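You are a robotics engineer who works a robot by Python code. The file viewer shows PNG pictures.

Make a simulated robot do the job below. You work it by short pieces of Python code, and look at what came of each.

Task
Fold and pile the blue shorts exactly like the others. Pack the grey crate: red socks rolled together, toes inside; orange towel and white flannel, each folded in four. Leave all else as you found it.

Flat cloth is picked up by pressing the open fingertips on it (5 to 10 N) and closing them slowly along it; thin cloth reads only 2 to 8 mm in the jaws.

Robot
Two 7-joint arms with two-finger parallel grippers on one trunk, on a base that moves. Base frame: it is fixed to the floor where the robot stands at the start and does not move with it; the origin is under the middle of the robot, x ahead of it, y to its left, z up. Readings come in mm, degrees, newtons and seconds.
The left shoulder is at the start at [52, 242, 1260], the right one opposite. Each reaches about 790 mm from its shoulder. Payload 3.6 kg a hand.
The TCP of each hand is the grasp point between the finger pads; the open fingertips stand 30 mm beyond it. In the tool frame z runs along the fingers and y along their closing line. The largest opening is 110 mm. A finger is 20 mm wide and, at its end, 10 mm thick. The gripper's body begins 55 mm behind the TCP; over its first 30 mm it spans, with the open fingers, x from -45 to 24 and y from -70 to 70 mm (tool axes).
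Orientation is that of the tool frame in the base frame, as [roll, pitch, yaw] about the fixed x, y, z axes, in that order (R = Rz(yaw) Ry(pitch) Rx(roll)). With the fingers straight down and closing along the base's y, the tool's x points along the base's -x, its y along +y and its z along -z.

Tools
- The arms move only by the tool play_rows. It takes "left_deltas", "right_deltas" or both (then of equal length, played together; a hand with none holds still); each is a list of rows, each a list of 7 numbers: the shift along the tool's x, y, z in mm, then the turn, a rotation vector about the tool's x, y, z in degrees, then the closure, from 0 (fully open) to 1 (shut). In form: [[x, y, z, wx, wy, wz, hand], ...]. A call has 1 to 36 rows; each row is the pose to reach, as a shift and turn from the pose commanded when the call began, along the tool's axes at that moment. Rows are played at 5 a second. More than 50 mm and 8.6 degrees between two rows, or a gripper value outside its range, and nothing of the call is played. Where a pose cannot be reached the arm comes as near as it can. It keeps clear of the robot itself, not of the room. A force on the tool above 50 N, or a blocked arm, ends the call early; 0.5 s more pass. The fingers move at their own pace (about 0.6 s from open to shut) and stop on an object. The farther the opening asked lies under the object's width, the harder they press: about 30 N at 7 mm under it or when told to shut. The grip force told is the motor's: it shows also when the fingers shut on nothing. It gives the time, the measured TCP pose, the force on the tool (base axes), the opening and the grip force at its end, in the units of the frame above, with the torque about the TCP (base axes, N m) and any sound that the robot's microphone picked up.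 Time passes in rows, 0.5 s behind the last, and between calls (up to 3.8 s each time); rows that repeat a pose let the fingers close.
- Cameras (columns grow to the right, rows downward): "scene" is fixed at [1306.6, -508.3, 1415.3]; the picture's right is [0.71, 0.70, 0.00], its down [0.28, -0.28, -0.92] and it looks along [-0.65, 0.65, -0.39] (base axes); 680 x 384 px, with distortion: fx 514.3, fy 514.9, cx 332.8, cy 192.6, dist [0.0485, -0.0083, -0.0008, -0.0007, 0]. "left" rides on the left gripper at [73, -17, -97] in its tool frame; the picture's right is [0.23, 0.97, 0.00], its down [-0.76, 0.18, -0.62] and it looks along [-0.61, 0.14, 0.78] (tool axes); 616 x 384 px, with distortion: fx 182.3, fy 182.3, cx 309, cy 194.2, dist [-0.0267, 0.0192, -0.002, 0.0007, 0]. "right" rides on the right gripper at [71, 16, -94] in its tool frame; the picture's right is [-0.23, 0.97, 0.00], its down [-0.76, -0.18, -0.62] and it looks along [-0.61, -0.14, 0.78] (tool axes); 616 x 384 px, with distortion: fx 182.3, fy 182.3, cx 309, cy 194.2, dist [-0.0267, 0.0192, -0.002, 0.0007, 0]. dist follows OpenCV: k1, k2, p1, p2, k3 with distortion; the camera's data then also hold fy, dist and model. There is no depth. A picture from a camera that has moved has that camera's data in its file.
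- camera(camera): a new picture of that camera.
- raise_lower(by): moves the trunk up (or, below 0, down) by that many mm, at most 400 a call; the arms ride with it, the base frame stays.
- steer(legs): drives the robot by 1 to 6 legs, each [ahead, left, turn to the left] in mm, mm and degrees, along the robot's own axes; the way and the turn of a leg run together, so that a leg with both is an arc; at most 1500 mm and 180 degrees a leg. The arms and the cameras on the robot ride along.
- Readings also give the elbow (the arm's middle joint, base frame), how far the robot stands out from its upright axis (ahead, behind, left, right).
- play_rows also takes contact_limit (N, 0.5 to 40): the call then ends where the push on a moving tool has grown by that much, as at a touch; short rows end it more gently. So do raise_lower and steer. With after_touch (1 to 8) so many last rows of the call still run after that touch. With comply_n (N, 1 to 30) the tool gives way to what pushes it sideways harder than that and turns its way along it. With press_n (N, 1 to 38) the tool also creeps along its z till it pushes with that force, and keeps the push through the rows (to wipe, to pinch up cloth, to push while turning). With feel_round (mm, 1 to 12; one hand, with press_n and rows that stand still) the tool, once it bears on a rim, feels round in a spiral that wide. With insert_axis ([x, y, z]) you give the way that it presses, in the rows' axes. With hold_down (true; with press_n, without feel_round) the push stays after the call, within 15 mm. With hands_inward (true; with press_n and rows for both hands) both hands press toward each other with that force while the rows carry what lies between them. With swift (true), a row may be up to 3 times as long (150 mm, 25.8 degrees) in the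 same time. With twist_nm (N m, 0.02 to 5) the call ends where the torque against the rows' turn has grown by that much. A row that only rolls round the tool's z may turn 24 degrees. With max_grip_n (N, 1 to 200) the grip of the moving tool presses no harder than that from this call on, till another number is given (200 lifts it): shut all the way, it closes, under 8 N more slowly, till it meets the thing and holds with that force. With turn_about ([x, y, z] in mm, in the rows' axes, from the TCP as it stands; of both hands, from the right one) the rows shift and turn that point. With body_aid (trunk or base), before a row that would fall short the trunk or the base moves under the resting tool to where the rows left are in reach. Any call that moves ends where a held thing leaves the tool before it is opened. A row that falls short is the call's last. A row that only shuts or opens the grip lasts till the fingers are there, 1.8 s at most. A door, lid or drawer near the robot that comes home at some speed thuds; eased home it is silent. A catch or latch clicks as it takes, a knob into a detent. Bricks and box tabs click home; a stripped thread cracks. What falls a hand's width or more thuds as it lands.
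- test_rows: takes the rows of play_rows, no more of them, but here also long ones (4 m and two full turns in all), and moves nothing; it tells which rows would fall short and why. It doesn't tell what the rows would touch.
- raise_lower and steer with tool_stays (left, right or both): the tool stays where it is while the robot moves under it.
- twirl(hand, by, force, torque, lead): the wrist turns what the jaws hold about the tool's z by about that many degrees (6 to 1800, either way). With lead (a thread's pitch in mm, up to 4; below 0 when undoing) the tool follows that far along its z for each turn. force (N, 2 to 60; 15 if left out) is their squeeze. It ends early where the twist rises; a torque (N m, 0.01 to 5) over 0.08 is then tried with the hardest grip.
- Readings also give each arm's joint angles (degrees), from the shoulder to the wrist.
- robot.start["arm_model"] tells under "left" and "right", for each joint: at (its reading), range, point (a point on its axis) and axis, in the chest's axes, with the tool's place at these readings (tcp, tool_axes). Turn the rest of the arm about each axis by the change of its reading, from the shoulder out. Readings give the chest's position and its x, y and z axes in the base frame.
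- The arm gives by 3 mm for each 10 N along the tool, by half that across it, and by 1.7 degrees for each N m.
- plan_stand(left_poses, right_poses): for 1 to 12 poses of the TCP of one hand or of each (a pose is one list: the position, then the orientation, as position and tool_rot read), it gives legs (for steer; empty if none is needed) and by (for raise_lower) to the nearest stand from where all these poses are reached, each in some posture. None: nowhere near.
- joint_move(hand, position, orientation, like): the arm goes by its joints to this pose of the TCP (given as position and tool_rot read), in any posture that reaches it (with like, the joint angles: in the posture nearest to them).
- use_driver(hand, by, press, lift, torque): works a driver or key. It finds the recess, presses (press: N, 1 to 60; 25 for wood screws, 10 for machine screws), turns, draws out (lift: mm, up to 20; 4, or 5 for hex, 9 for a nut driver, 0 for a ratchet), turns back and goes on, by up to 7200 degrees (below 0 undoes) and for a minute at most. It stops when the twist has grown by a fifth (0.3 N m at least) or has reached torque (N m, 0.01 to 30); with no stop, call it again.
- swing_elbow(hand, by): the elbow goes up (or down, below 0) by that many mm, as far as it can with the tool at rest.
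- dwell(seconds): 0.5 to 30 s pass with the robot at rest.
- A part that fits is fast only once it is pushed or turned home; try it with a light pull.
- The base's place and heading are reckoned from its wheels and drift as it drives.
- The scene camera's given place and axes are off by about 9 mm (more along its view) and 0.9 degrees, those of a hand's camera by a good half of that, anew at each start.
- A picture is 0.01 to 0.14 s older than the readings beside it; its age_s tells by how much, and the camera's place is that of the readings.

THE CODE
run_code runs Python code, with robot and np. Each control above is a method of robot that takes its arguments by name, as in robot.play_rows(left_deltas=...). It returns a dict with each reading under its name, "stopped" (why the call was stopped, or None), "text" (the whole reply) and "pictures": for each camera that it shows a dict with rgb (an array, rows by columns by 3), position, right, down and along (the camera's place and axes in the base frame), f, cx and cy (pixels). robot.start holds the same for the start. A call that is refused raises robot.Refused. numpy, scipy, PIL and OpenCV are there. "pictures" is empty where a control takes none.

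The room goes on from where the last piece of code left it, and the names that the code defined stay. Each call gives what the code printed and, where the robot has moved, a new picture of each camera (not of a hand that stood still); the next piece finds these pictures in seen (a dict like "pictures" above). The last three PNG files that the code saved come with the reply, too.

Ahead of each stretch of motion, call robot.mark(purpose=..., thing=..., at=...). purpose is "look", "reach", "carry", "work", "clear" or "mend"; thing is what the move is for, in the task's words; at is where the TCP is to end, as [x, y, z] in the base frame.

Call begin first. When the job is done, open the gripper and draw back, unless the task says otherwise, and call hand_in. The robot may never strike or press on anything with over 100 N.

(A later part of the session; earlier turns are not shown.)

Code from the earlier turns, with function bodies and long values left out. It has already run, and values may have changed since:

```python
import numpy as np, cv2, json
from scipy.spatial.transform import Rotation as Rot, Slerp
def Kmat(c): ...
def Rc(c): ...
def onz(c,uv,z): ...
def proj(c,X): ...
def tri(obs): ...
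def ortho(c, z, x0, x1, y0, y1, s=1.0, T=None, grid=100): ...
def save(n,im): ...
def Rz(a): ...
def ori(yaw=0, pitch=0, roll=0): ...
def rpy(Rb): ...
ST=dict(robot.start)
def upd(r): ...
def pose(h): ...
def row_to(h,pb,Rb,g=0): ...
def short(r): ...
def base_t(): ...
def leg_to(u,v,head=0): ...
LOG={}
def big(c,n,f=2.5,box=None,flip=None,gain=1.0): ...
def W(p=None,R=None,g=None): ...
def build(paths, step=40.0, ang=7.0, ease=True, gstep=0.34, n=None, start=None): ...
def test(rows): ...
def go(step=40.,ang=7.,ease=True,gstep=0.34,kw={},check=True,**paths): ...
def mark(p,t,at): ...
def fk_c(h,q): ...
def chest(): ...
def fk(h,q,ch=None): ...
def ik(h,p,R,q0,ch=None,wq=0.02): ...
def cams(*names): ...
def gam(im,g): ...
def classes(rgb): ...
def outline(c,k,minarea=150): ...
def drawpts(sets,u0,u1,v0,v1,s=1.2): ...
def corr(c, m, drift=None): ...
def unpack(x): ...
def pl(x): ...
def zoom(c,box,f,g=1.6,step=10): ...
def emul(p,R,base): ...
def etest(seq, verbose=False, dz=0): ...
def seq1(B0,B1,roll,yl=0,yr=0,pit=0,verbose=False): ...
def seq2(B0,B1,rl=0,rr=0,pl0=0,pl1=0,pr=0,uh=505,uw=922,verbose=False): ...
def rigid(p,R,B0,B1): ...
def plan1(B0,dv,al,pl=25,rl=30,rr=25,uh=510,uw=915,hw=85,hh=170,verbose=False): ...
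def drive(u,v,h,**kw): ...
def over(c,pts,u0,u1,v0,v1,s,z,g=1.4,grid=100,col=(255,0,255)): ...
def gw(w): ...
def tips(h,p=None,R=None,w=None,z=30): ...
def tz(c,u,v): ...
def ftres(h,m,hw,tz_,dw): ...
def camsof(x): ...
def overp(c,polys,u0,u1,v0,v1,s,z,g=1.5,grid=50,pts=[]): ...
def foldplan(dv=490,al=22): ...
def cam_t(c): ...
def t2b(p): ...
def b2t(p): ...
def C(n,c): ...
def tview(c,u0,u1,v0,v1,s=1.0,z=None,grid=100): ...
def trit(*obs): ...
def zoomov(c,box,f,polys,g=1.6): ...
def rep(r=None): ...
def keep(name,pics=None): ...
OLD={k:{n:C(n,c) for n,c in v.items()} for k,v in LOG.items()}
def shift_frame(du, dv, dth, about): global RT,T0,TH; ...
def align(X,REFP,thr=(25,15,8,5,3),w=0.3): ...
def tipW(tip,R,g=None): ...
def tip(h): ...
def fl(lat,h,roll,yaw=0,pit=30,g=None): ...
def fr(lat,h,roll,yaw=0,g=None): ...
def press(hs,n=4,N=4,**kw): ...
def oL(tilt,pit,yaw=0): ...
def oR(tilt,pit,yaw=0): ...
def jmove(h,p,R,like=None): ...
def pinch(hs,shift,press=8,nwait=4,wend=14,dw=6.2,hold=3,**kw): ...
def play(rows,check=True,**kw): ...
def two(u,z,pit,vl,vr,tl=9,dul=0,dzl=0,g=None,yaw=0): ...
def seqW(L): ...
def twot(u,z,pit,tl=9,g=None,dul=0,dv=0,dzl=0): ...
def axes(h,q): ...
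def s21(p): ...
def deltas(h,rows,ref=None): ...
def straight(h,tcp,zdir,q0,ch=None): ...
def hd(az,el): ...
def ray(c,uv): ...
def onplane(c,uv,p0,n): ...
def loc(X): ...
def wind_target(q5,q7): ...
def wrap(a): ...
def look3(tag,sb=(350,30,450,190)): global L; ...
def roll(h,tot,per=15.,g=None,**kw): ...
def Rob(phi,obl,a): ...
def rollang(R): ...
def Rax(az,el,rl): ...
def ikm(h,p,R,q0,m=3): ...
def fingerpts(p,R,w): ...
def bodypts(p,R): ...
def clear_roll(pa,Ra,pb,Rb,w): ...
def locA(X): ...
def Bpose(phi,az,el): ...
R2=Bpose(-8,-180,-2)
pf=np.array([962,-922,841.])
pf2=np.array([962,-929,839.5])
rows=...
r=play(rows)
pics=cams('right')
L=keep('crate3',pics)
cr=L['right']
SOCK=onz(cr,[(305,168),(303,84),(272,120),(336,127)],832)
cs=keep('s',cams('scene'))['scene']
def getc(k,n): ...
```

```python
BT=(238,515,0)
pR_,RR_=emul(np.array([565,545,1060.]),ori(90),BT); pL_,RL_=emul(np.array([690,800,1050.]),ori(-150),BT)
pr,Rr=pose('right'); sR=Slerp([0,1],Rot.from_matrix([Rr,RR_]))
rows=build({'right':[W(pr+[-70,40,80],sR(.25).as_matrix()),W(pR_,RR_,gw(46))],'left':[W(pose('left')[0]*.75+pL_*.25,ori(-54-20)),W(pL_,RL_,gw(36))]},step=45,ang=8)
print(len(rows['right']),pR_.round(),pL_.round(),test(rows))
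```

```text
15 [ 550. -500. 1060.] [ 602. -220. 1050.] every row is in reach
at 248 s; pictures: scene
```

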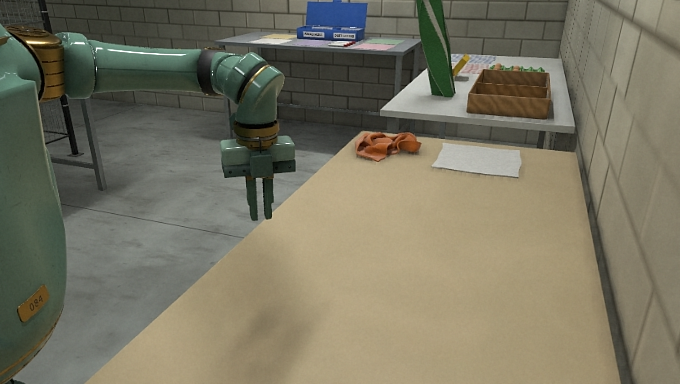

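```python
print('green thing',onz(cs,[(431,94),(454,95),(380,110),(574,126)],800).round(0).tolist())
mark('reach','orange towel',[565,545,1060])
r=play(rows); rep(r); print(ST['stands out'])
r=drive(*BT); rep(r)
pics=cams('left','right','scene'); L=keep('towel1',pics)
save('a',zoom(L['right'],(130,60,480,260),3,1.3)); save('b',zoom(L['left'],(130,20,480,260),3,1.3))
```

```text
green thing [[535.0, 1706.0, 800.0], [651.0, 1723.0, 800.0], [374.0, 1292.0, 800.0], [1195.0, 1308.0, 800.0]]
stopped: None t 253.5 []
left [ 601.4 -220.3 1050.1] z [-0.  0. -1.] y [ 0.71 -0.7  -0.01] F [-0.  -0.3 -0.3] w 35.8 gf 0.1 J [68, 53, -58, 108, 125, -131, -54]
right [ 548.7 -500.2 1058.1] z [ 0.01 -0.01 -1.  ] y [-0.96 -0.27 -0.  ] F [-0.3 -0.1  0.1] w 45.9 gf 0.1 J [85, 8, -84, 112, 125, -122, 56]
base [ 243.6 -617.2   15.7] chest [ 277. -606. 1263.]
[530.0, 320.0, 550.0, 320.0]
leg [ 149.6 1125.9  -15.7]
stopped: None t 260.5 []
left [ 710.2  788.2 1049.9] z [-0.  0. -1.] y [ 0.48 -0.88 -0.  ] F [-0.1 -0.2 -0.1] w 35.8 gf 0.1 J [68, 53, -58, 108, 125, -131, -54]
right [ 578.5  536.2 1058.3] z [ 0. -0. -1.] y [-1.    0.02 -0.  ] F [-0.1  0.4  0. ] w 45.9 gf 0.2 J [85, 8, -84, 112, 125, -122, 56]
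base [258.9 513.9  -1.4] chest [ 288.  513. 1263.]
at 260 s; pictures: scene, right, left, a.png, b.png
```

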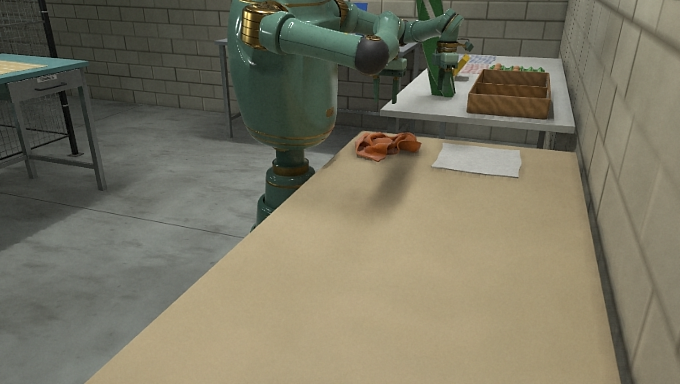

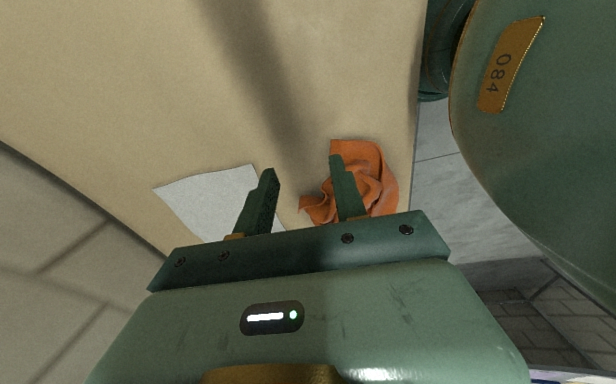

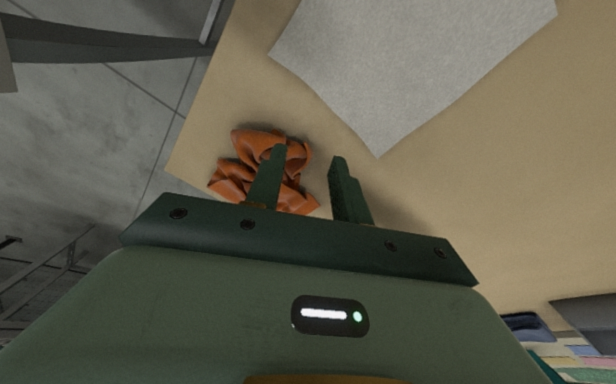

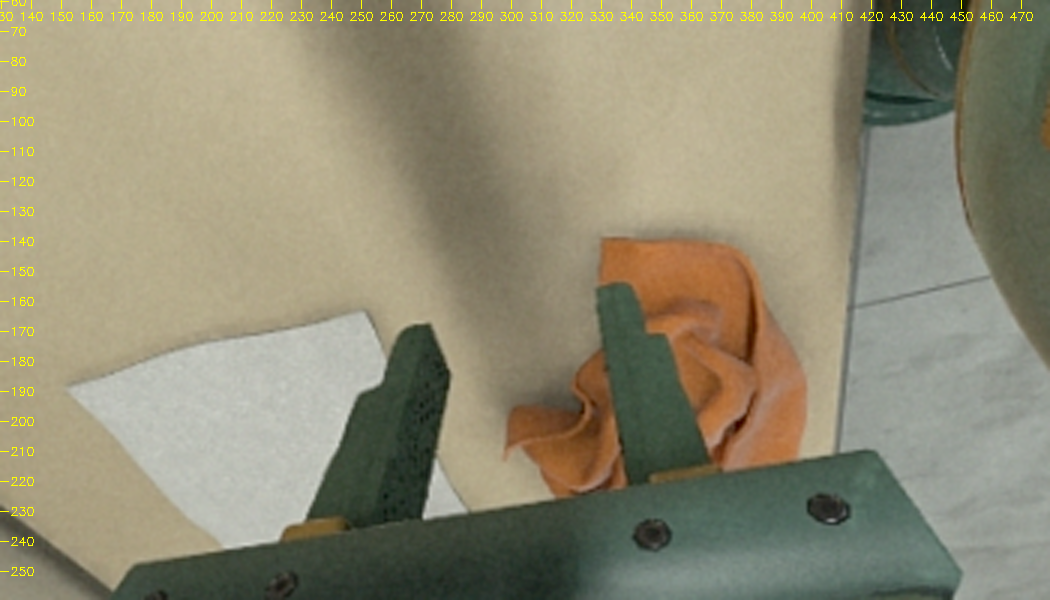

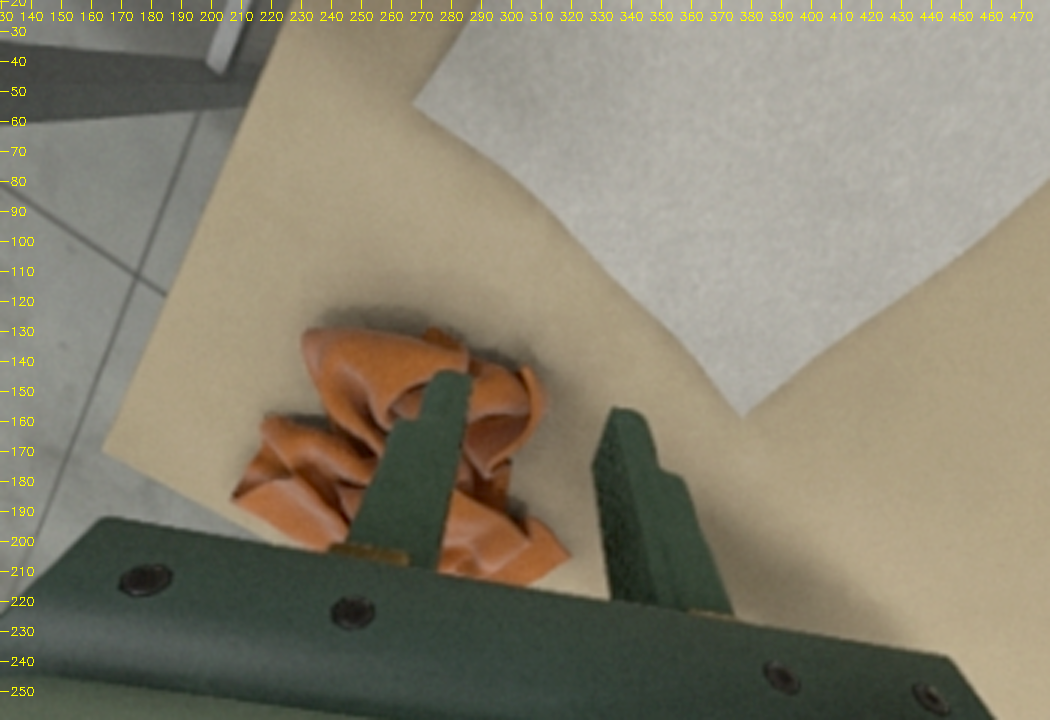

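```python
cl,cr,cs=L['left'],L['right'],L['scene']
print('front edge R',onz(cr,[(426,5),(418,80),(412,160),(409,205)],802).round(0)[:,:2].tolist())
print('corner L',onz(cl,[(164,170),(185,118),(222,25),(210,193)],802).round(0)[:,:2].tolist())
print('flannel R',onz(cr,[(251.5,163.5),(152,188.5)],804).round(0)[:,:2].tolist(),'L',onz(cl,[(377.5,158),(267,54),(557,14)],804).round(0)[:,:2].tolist())
print('scene',onz(cs,[(431,167),(518,177),(521,151),(443,143),(361,130),(377.5,161)],804).round(0)[:,:2].tolist())
print('C1',onz(cr,(330,139),806).round(0),onz(cl,(319.5,205),806).round(0),trit((cr,(330,139)),(cl,(319.5,205))))
print('C2',trit((cr,(297.5,213)),(cl,(305,142))),trit((cr,(297.5,213)),(cl,(305,142)),(cs,(421,143))))
save('a',zoom(cl,(195,115,335,225),8,1.7)); save('b',zoom(cr,(285,125,415,235),8,1.7))
```

```text
front edge R [[390.0, 451.0], [389.0, 539.0], [385.0, 694.0], [380.0, 830.0]]
corner L [[388.0, 935.0], [534.0, 939.0], [699.0, 944.0], [394.0, 830.0]]
flannel R [[729.0, 617.0], [1003.0, 621.0]] L [[726.0, 608.0], [715.0, 879.0], [1001.0, 610.0]]
scene [[733.0, 614.0], [1001.0, 619.0], [1002.0, 886.0], [729.0, 884.0], [392.0, 939.0], [553.0, 609.0]]
C1 [550. 603. 806.] [550. 607. 806.] (array([549.4, 604.5, 803. ]), [[0.5, 0.2], [0.4, -0.1]])
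C2 (array([660.9, 753.2, 840. ]), [[-0.2, -0.1], [-0.2, 0.1]]) (array([664. , 754.4, 837.8]), [[-1.2, -0.1], [0.4, -2.0], [-1.6, -0.5]])
at 260 s; pictures: a.png, b.png
```

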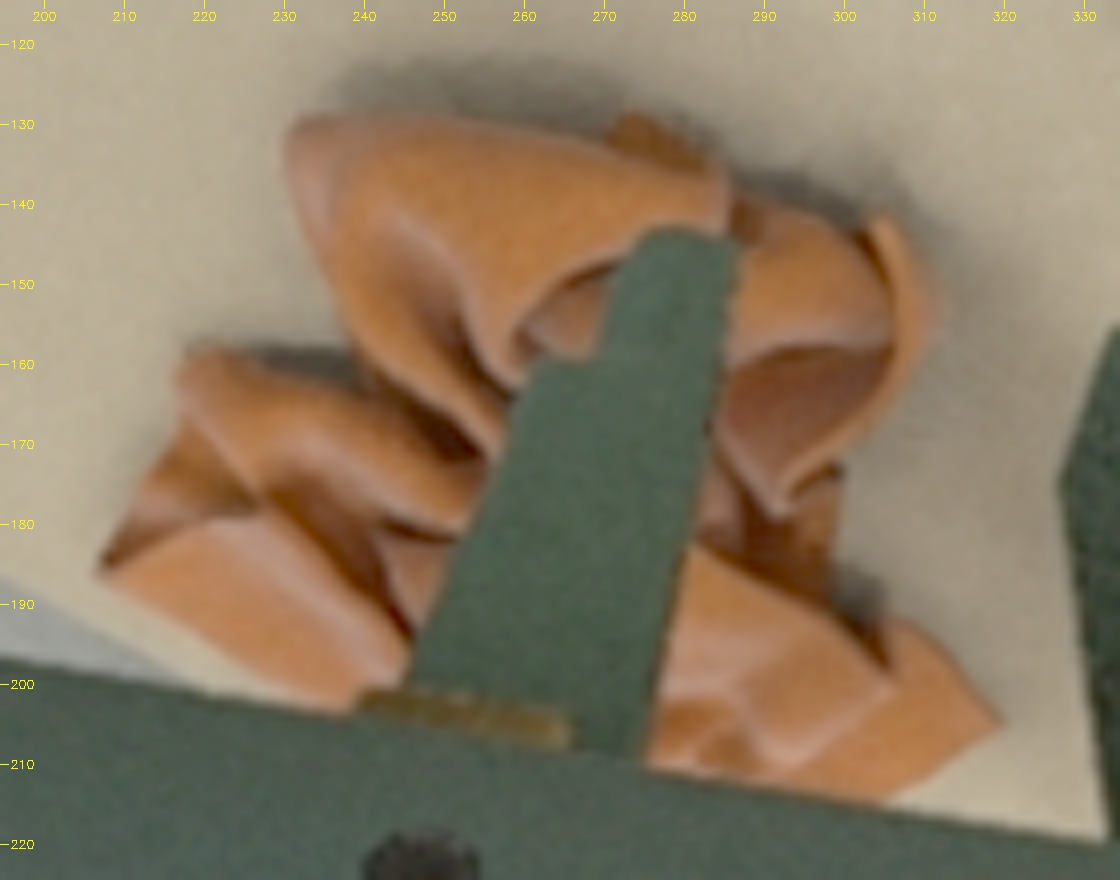

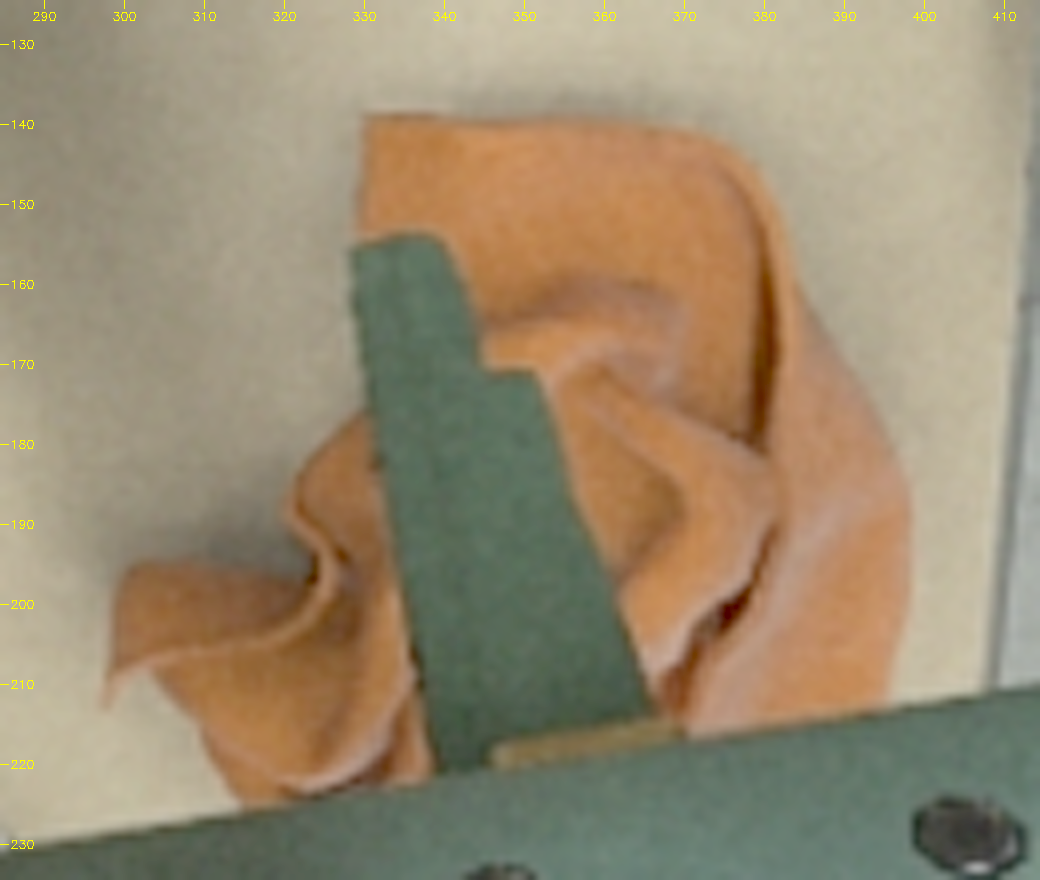

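```python
def epi(c1,p1,c2,curve):
    # best match of pixel p1 (cam c1) on a polyline in cam c2
    curve=np.array(curve,float); s=np.linspace(0,len(curve)-1,200); P=np.c_[np.interp(s,np.arange(len(curve)),curve[:,0]),np.interp(s,np.arange(len(curve)),curve[:,1])]
    best=min(((np.abs(np.array(e)).sum(),tuple(q),X) for q in P for X,e in [tri([(c1,p1),(c2,q)])]),key=lambda t:t[0]); return best[2].round(0),np.round(best[1]),round(best[0],1)
top_r=[(297.5,213),(299,208),(304,206.5),(312,206),(319,204.5),(324,201),(326,196),(322,190)]
for p in [(305,142),(308,148),(310,155),(307,163),(300,171),(292,178)]: print(p,epi(cl,p,cr,top_r))
nxt_r=[(304,208),(310,214),(315,220),(322,223),(330,219),(335,212)]
for p in [(305,157),(296,157),(286,160)]: print('next',p,epi(cl,p,cr,nxt_r))
print(onz(cr,[(301,195),(310,195),(322,197)],806).round(0).tolist())
print(onz(cl,[(302,143),(295,140),(287,139),(274,129)],806).round(0).tolist())
print(trit((cs,(409,134.5)),(cl,(285,160))),trit((cs,(416,140.5)),(cl,(305,157))))
```

```text
(305, 142) (array([658., 751., 831.]), array([299., 210.]), np.float64(0.4))
(308, 148) (array([655., 741., 838.]), array([299., 208.]), np.float64(1.2))
(310, 155) (array([651., 732., 848.]), array([299., 208.]), np.float64(0.7))
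(307, 163) (array([637., 727., 852.]), array([303., 207.]), np.float64(0.0))
(300, 171) (array([617., 726., 855.]), array([312., 206.]), np.float64(0.1))
(292, 178) (array([591., 725., 848.]), array([323., 202.]), np.float64(0.0))
next (305, 157) (array([640., 736., 845.]), array([304., 208.]), np.float64(1.5))
next (296, 157) (array([632., 749., 849.]), array([308., 212.]), np.float64(0.0))
next (286, 160) (array([621., 762., 862.]), array([314., 219.]), np.float64(0.0))
[[646.0, 727.0, 806.0], [624.0, 732.0, 806.0], [596.0, 746.0, 806.0]]
[[645.0, 747.0, 806.0], [640.0, 761.0, 806.0], [631.0, 774.0, 806.0], [630.0, 805.0, 806.0]]
(array([621.6, 763. , 861.1]), [[-0.5, -0.3], [0.6, -0.9]]) (array([649.4, 738. , 850.9]), [[-1.4, -0.7], [1.7, -2.5]])
at 260 s; pictures: none, as the robot has not moved
```

```python
RLc=ori(-114,30); tipL=np.array([652,738,826.]); zL=RLc[:,2]
RRc=ori(88); pR1=np.array([520,616,836.5])
rows=build({'left':[tipW(tipL-75*zL,RLc,gw(24))],'right':[W(pR1+[0,0,60],RRc,gw(42))]},step=40)
print(len(rows['left']),test(rows))
rows2=build({'left':[tipW(tipL-75*zL,RLc,gw(24)),tipW(tipL,RLc)],'right':[W(pR1+[0,0,60],RRc,gw(42)),W(pR1)]},step=40); print(test(rows2))
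mark('reach','orange towel',tipL-30*zL)
r=play(rows); rep(r)
pics=cams('left','right','scene'); L=keep('towel2',pics)
save('a',zoom(L['left'],(200,60,420,240),5,1.7)); save('b',zoom(L['right'],(200,60,460,240),4,1.5))
```

```text
8 every row is in reach
every row is in reach
stopped: None t 262.6 []
left [673.5 785.5 917. ] z [-0.2  -0.45 -0.87] y [ 0.91 -0.41 -0.  ] F [ 0.2  0.1 -0.4] w 22.9 gf 0.1 J [43, 55, -51, 93, 124, -100, -56]
right [519.9 615.4 896.7] z [ 0. -0. -1.] y [-1.    0.03 -0.  ] F [0.1 0.4 0.2] w 42.8 gf 0.1 J [61, -6, -95, 96, 94, -114, 52]
base [258.8 513.8  -1.4] chest [ 288.  512. 1264.]
at 263 s; pictures: scene, right, left, a.png, b.png
```

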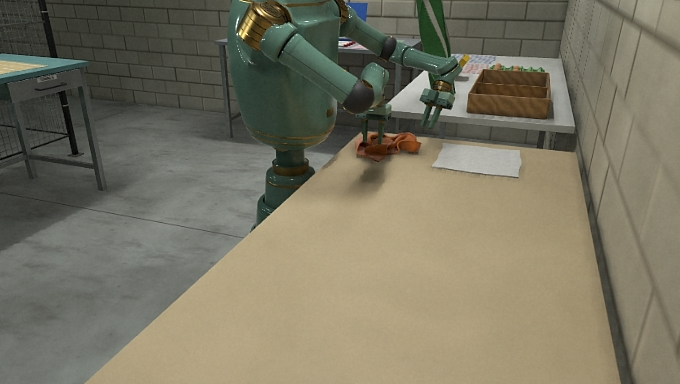

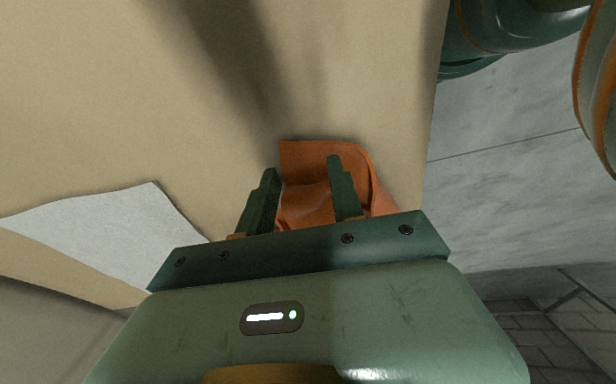

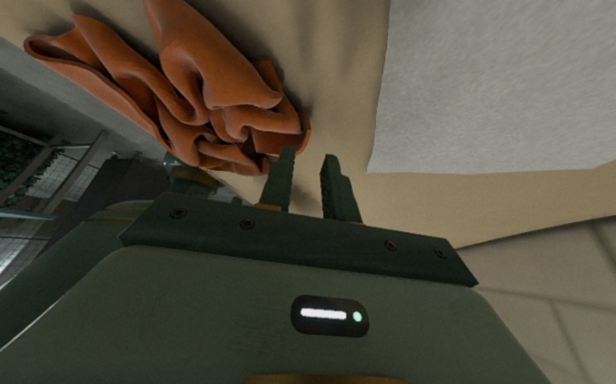

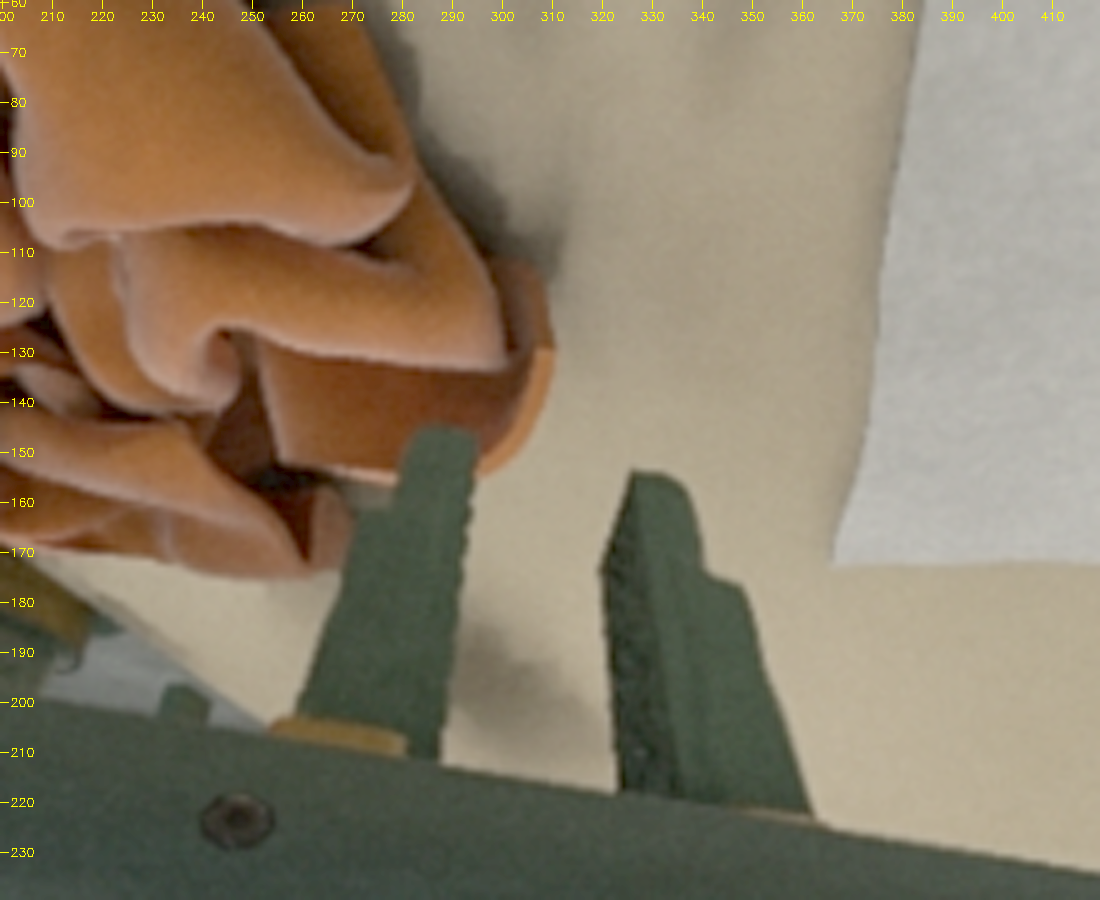

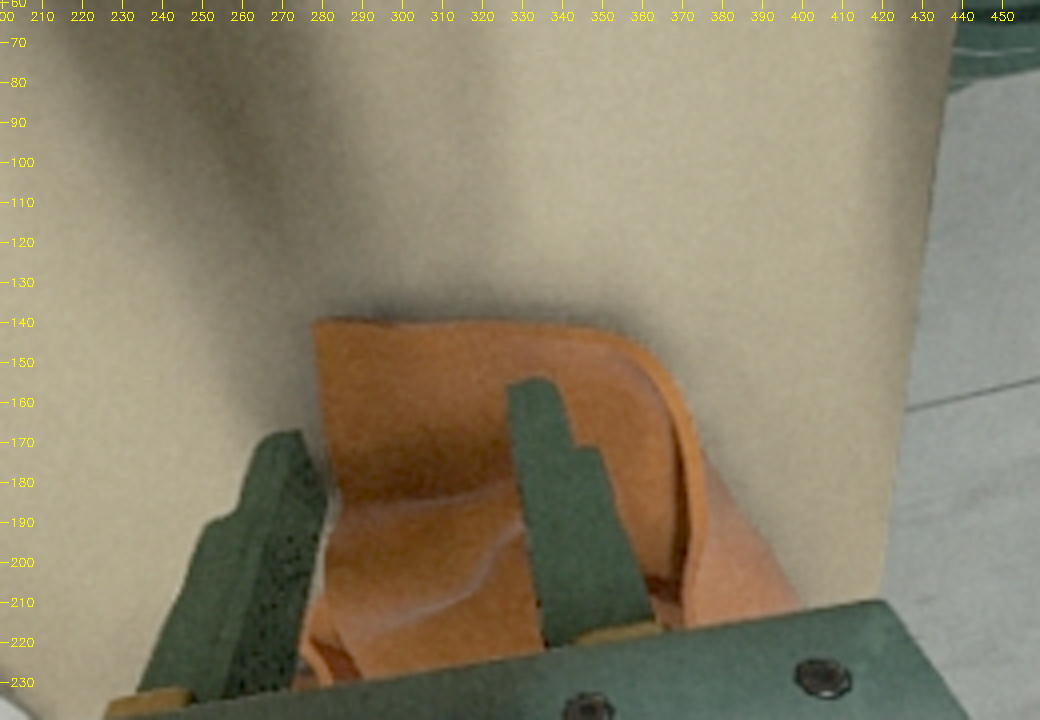

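```python
cl2,cr2=L['left'],L['right']
print('C2',trit((cl,(305,141.5)),(cl2,(308,129.5))),trit((cr,(297.5,213)),(cl2,(308,129.5))))
print('nose',trit((cl,(305.5,157)),(cl2,(300.5,132.5))))
top2=[(308,129.5),(307,138),(303,147),(296,155),(280,156),(256,152)]
for p in [(308,148),(310,155),(307,163),(300,171),(292,178)]: print(p,epi(cl,p,cl2,top2))
print('side base',onz(cl2,[(305,112),(298,112),(290,103),(283,92)],806).round(0).tolist())
print('C1',onz(cr2,[(277.5,139),(300,140),(340,141),(280,160),(282,180),(320,181)],806).round(0).tolist(),trit((cr,(330,139)),(cr2,(277.5,139))))
print(trit((cl,(284.5,137)),(cl2,(282,97))))
```

```text
C2 (array([660.1, 754.2, 842.3]), [[-1.0, 1.1], [2.5, -0.6]]) (array([658.6, 752.4, 841.8]), [[0.6, 0.0], [1.4, 0.3]])
nose (array([636.7, 727.6, 822.9]), [[1.1, -1.2], [-2.6, 0.8]])
(308, 148) (array([652., 738., 828.]), array([308., 130.]), np.float64(0.1))
(310, 155) (array([648., 729., 837.]), array([305., 142.]), np.float64(0.0))
(307, 163) (array([638., 727., 854.]), array([295., 155.]), np.float64(0.0))
(300, 171) (array([616., 725., 853.]), array([278., 156.]), np.float64(0.1))
(292, 178) (array([590., 724., 847.]), array([260., 153.]), np.float64(0.0))
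side base [[647.0, 743.0, 806.0], [639.0, 744.0, 806.0], [633.0, 757.0, 806.0], [630.0, 771.0, 806.0]]
C1 [[548.0, 603.0, 806.0], [524.0, 610.0, 806.0], [482.0, 622.0, 806.0], [554.0, 627.0, 806.0], [562.0, 655.0, 806.0], [515.0, 669.0, 806.0]] (array([550.1, 605.1, 799.2]), [[0.0, -0.2], [0.0, 0.3]])
(array([639.7, 784.3, 831. ]), [[-0.4, 0.4], [1.0, -0.2]])
at 263 s; pictures: none, as the robot has not moved
```

```python
nL=RLc[:,1]; tipL2=tipL+5*nL+3*zL
RRc=ori(75); pR1=np.array([522,623.5,838.5])
mark('reach','orange towel',tipL2-30*zL)
r=go(step=22,left=[tipW(tipL2-35*zL,RLc),tipW(tipL2,RLc)],right=[W(pR1+[0,0,25],RRc),W(pR1,RRc)]); rep(r)
pics=cams('left','right','scene'); L=keep('towel3',pics)
save('a',zoom(L['left'],(220,80,400,240),6,1.9)); save('b',zoom(L['right'],(200,80,420,240),5,1.7))
```

```text
stopped: None t 264.2 []
left [661.6 747.7 849.4] z [-0.2  -0.46 -0.87] y [ 0.91 -0.41 -0.  ] F [0.3 0.1 0.1] w 22.9 gf 0.1 J [37, 48, -52, 90, 113, -92, -60]
right [521.9 623.5 838.2] z [-0. -0. -1.] y [-0.97  0.26 -0.  ] F [-0.2  0.4  1.3] w 41.9 gf 0.0 J [54, -8, -97, 86, 83, -106, 55]
base [258.9 513.8  -1.4] chest [ 288.  512. 1264.]
at 264 s; pictures: scene, right, left, a.png, b.png
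```

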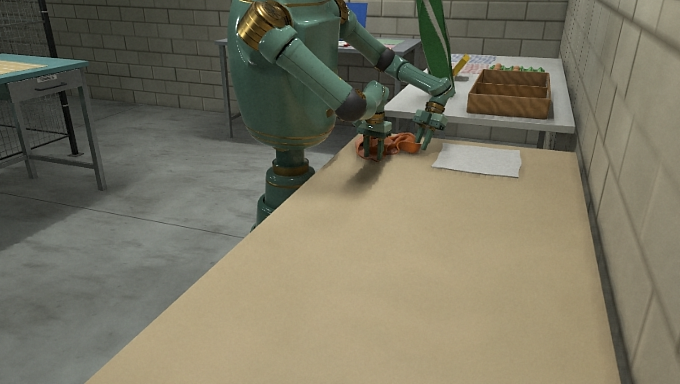

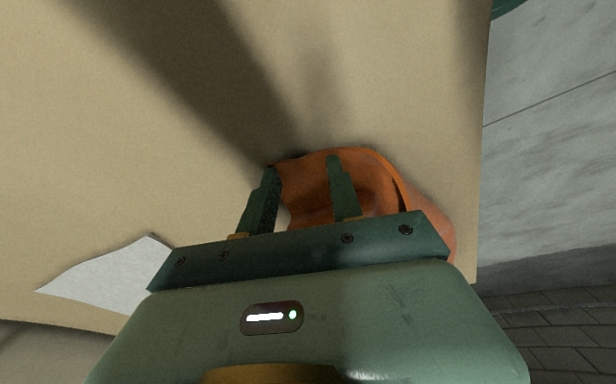

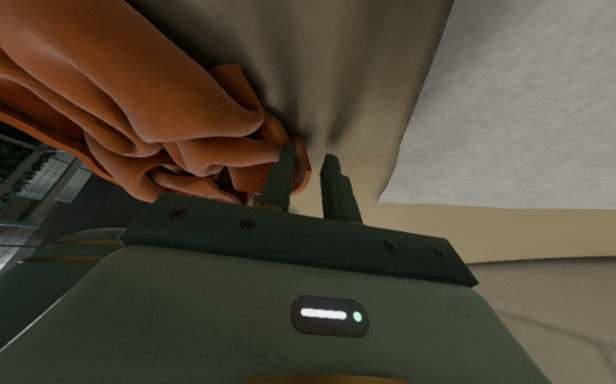

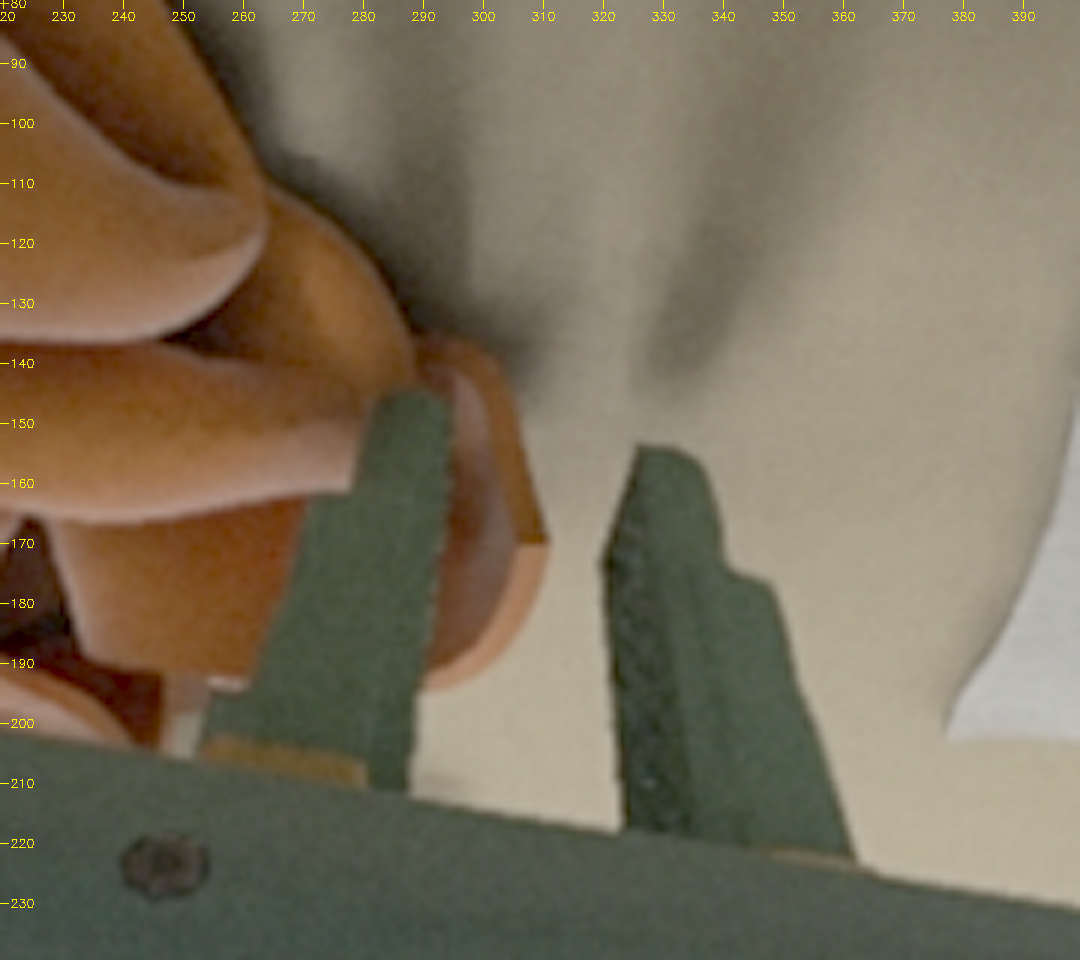

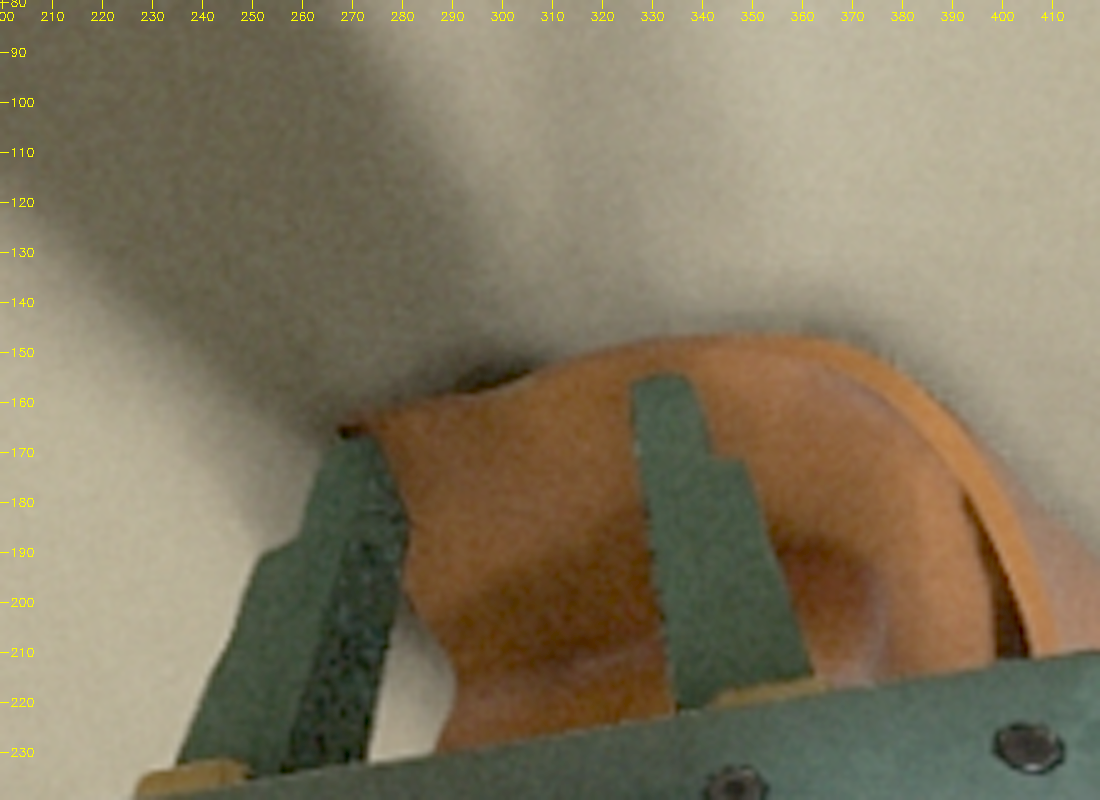

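```python
cl3=L['left']; X,e=trit((cl2,(308,129.5)),(cl3,(308,170))); p,R=pose('left'); print(X,e,(R.T@(X-p)).round(1))
X,e=trit((cl,(305,141.5)),(cl3,(308,170))); print(X,e,(R.T@(X-p)).round(1))
r=play({'left':[(p,R,gw(12)),(p,R,1.0),(p,R,1.0)]},check=False); rep(r)
c_=-pose('right')[1][:,1]
mark('reach','orange towel',pose('right')[0]-19*c_)
r=pinch(['right'],{'right':-19*c_},press=8,nwait=3); rep(r)
pics=cams('left','right','scene'); L=keep('towel4',pics)
save('a',zoom(L['left'],(220,80,400,240),6,1.9)); save('b',zoom(L['right'],(200,80,420,240),5,1.7))
```

```text
[661.6 758.9 847.6] [[2.3, -0.0], [-3.6, 0.0]] [ 9.8 -4.5 -3.6]
[663.2 755.  845.2] [[-0.2, 0.2], [0.7, -0.1]] [ 8.5 -1.5 -0. ]
stopped: None t 270.0 []
left [662.  747.8 849.5] z [-0.2  -0.46 -0.87] y [ 0.91 -0.41 -0.  ] F [0.2 0.  0. ] w 3.8 gf 6.6 J [37, 48, -52, 89, 113, -92, -60]
right [522.1 623.4 838.3] z [-0. -0. -1.] y [-0.97  0.26 -0.  ] F [-0.4  0.4  1.3] w 41.9 gf 0.1 J [54, -8, -97, 86, 83, -106, 55]
base [258.9 513.7  -1.4] chest [ 288.  512. 1264.]
stopped: None t 273.0 []
left [662.  747.7 849.6] z [-0.2  -0.46 -0.87] y [ 0.91 -0.41 -0.  ] F [ 0.  -0.1 -0.2] w 3.8 gf 6.4 J [37, 48, -52, 89, 113, -92, -60]
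right [504.2 628.3 836.7] z [-0.  0. -1.] y [-0.97  0.26  0.  ] F [1.7 0.  6.5] w 4.3 gf 30.0 J [53, -9, -98, 88, 83, -107, 58]
base [258.9 513.7  -1.4] chest [ 288.  512. 1263.]
at 273 s; pictures: scene, right, left, a.png, b.png
```

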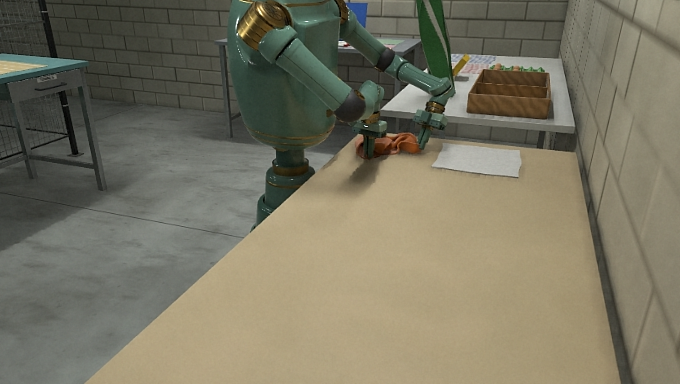

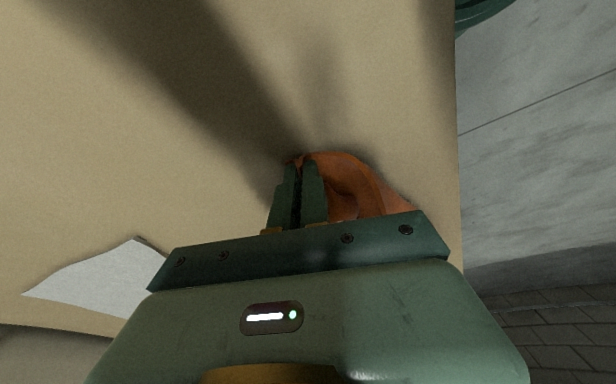

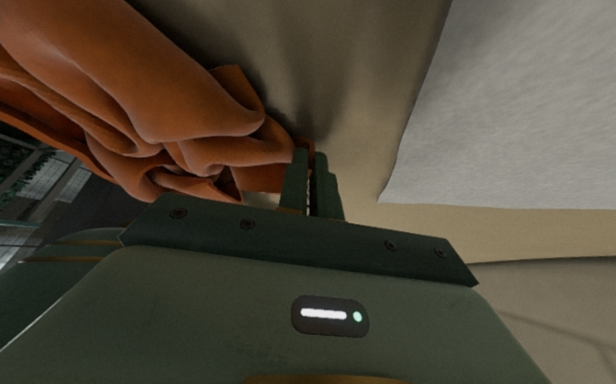

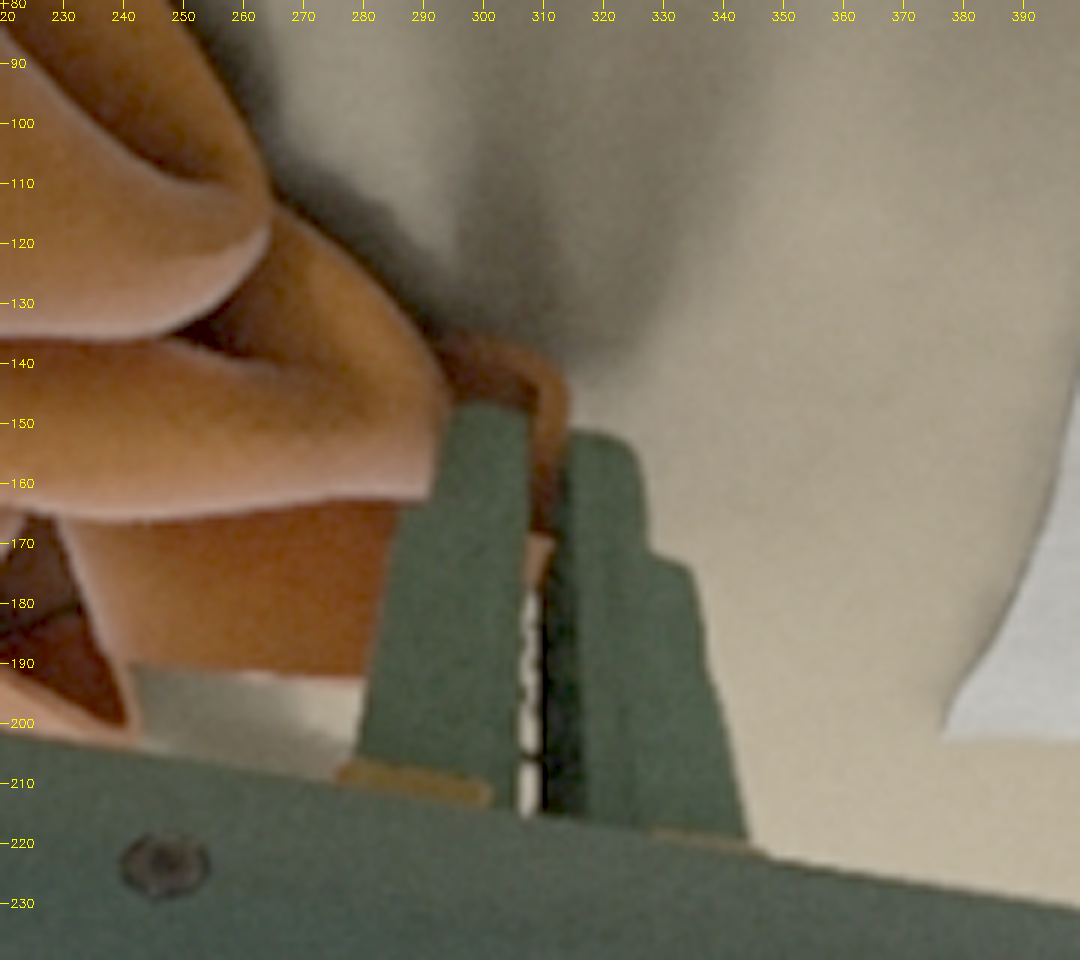

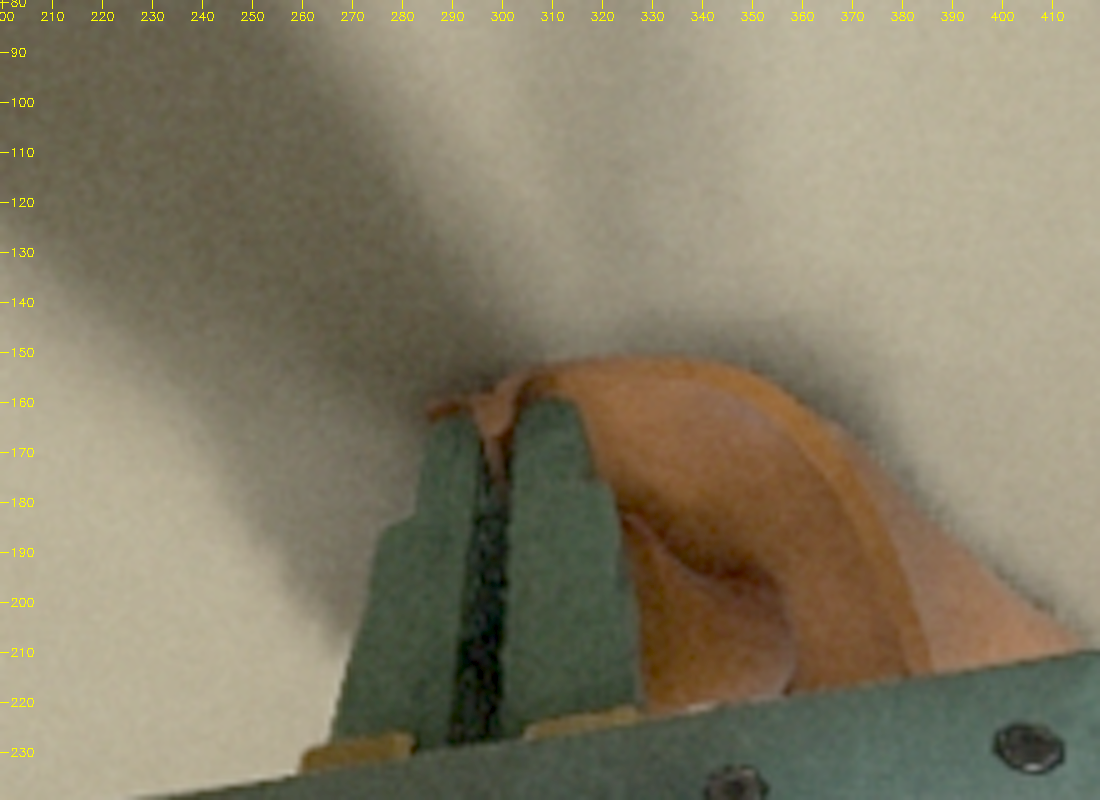

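```python
pl,Rl=pose('left'); pr,Rr=pose('right')
pL1=np.array([620,665,1170.]); pR1=np.array([620,385,1170.])
rows=build({'left':[W(pl+[0,-5,50],ori(-110,25)),W([640,700,1030],oL(12,5)),W(pL1,oL(8,15))],'right':[W(pr+[8,-10,55],ori(78)),W([575,500,1030],oR(5,5)),W(pR1,oR(8,15))]},step=40)
print(len(rows['left']),test(rows))
mark('work','orange towel',pR1)
r=play(rows); rep(r)
pics=cams('left','right','scene'); L=keep('towel5',pics)
save('a',zoom(L['scene'],(310,20,460,190),6,1.5))
```

```text
13 every row is in reach
stopped: None t 276.2 []
left [ 619.6  666.7 1170.3] z [ 0.26 -0.14 -0.96] y [ 0.97 -0.    0.26] F [-0.2 -0.5 -0.4] w 3.8 gf 6.6 J [91, 49, -64, 136, 132, -122, 38]
right [ 618.9  385.7 1170.9] z [ 0.26  0.14 -0.96] y [-0.97  0.01 -0.26] F [-0.1 -0.  -0.6] w 4.1 gf 30.3 J [93, 40, -67, 132, 131, -124, 42]
base [258.8 513.9  -1.4] chest [ 288.  512. 1263.]
at 277 s; pictures: scene, right, left, a.png
```

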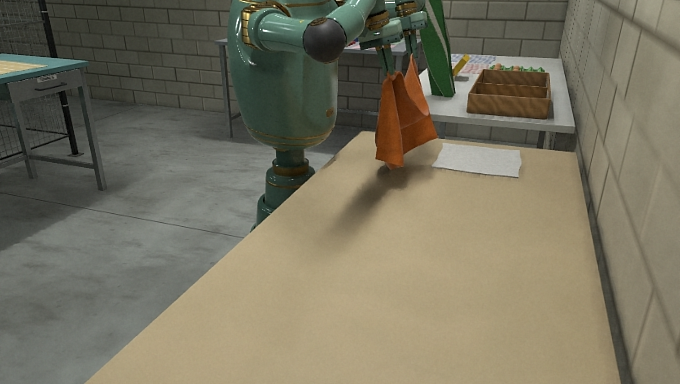

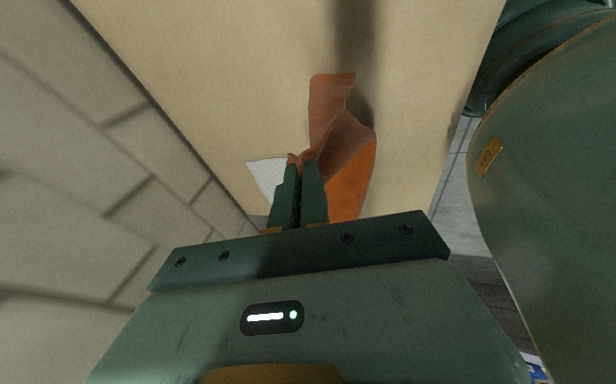

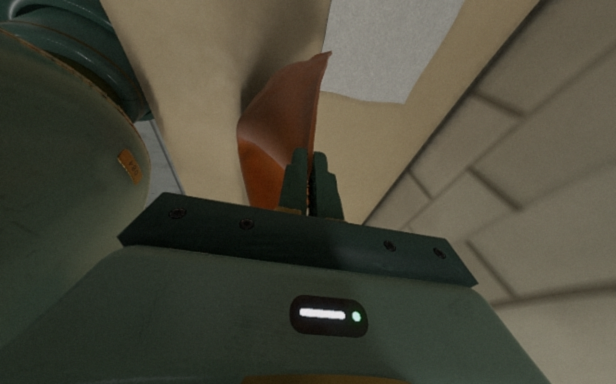

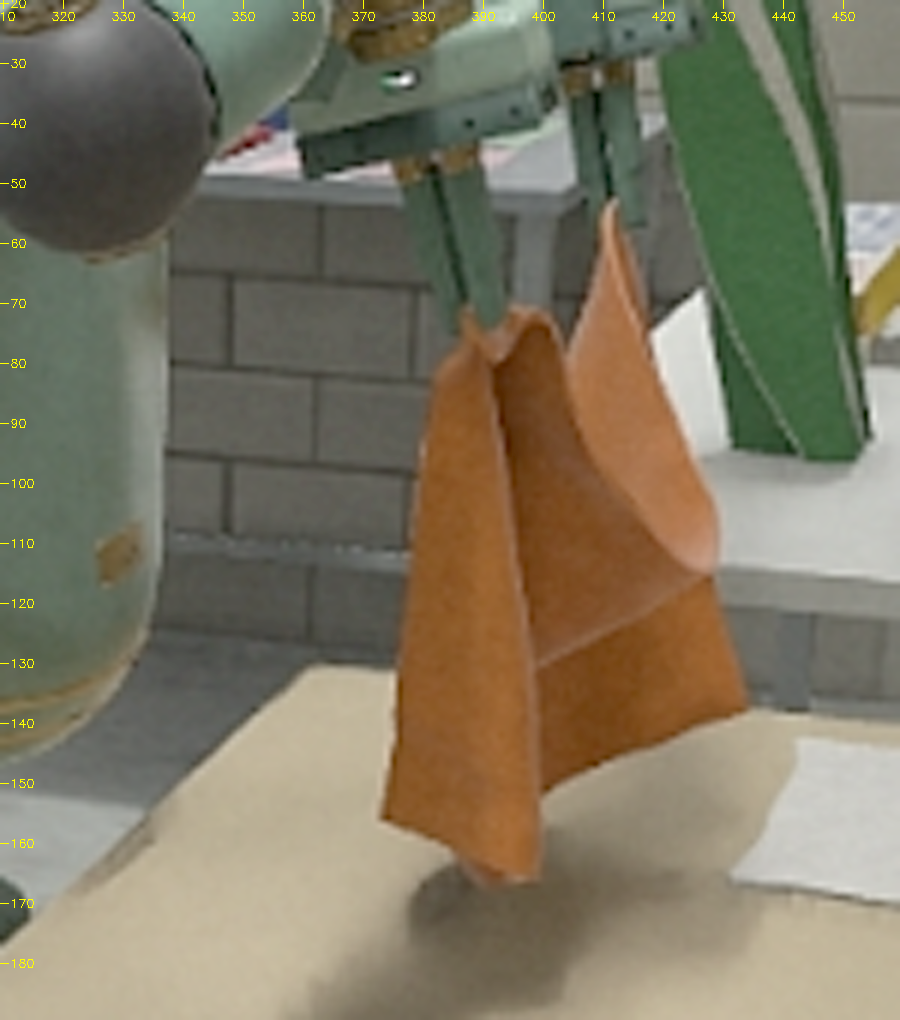

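```python
cs=L['scene']; V=np.array([0,1.,0])
tl,tr=tip('left'),tip('right'); print(tl,tr,proj(cs,[tl,tr]).round(1))
S=onplane(cs,[(428,114)],np.array([0,525,0.]),V)[0]; print(S.round(), np.linalg.norm(S-tl)+np.linalg.norm(S-tr))
print('bottom L',trit((cs,(434,138)),(L['left'],(331,52))),'bottom R',trit((cs,(373,156)),(L['right'],(355,72))))
```

```text
[ 627.31212493  662.35660889 1141.63124939] [ 626.57982841  389.73931181 1142.19025574] [[409.   57.2]
 [386.7  71.9]]
[ 724.  525. 1002.] 436.25828314519833
bottom L (array([721.9, 696. , 877.5]), [[-0.1, 0.0], [0.2, 0.0]]) bottom R (array([598.7, 385.5, 900.9]), [[0.2, -0.0], [0.3, -0.2]])
at 277 s; pictures: none, as the robot has not moved
```

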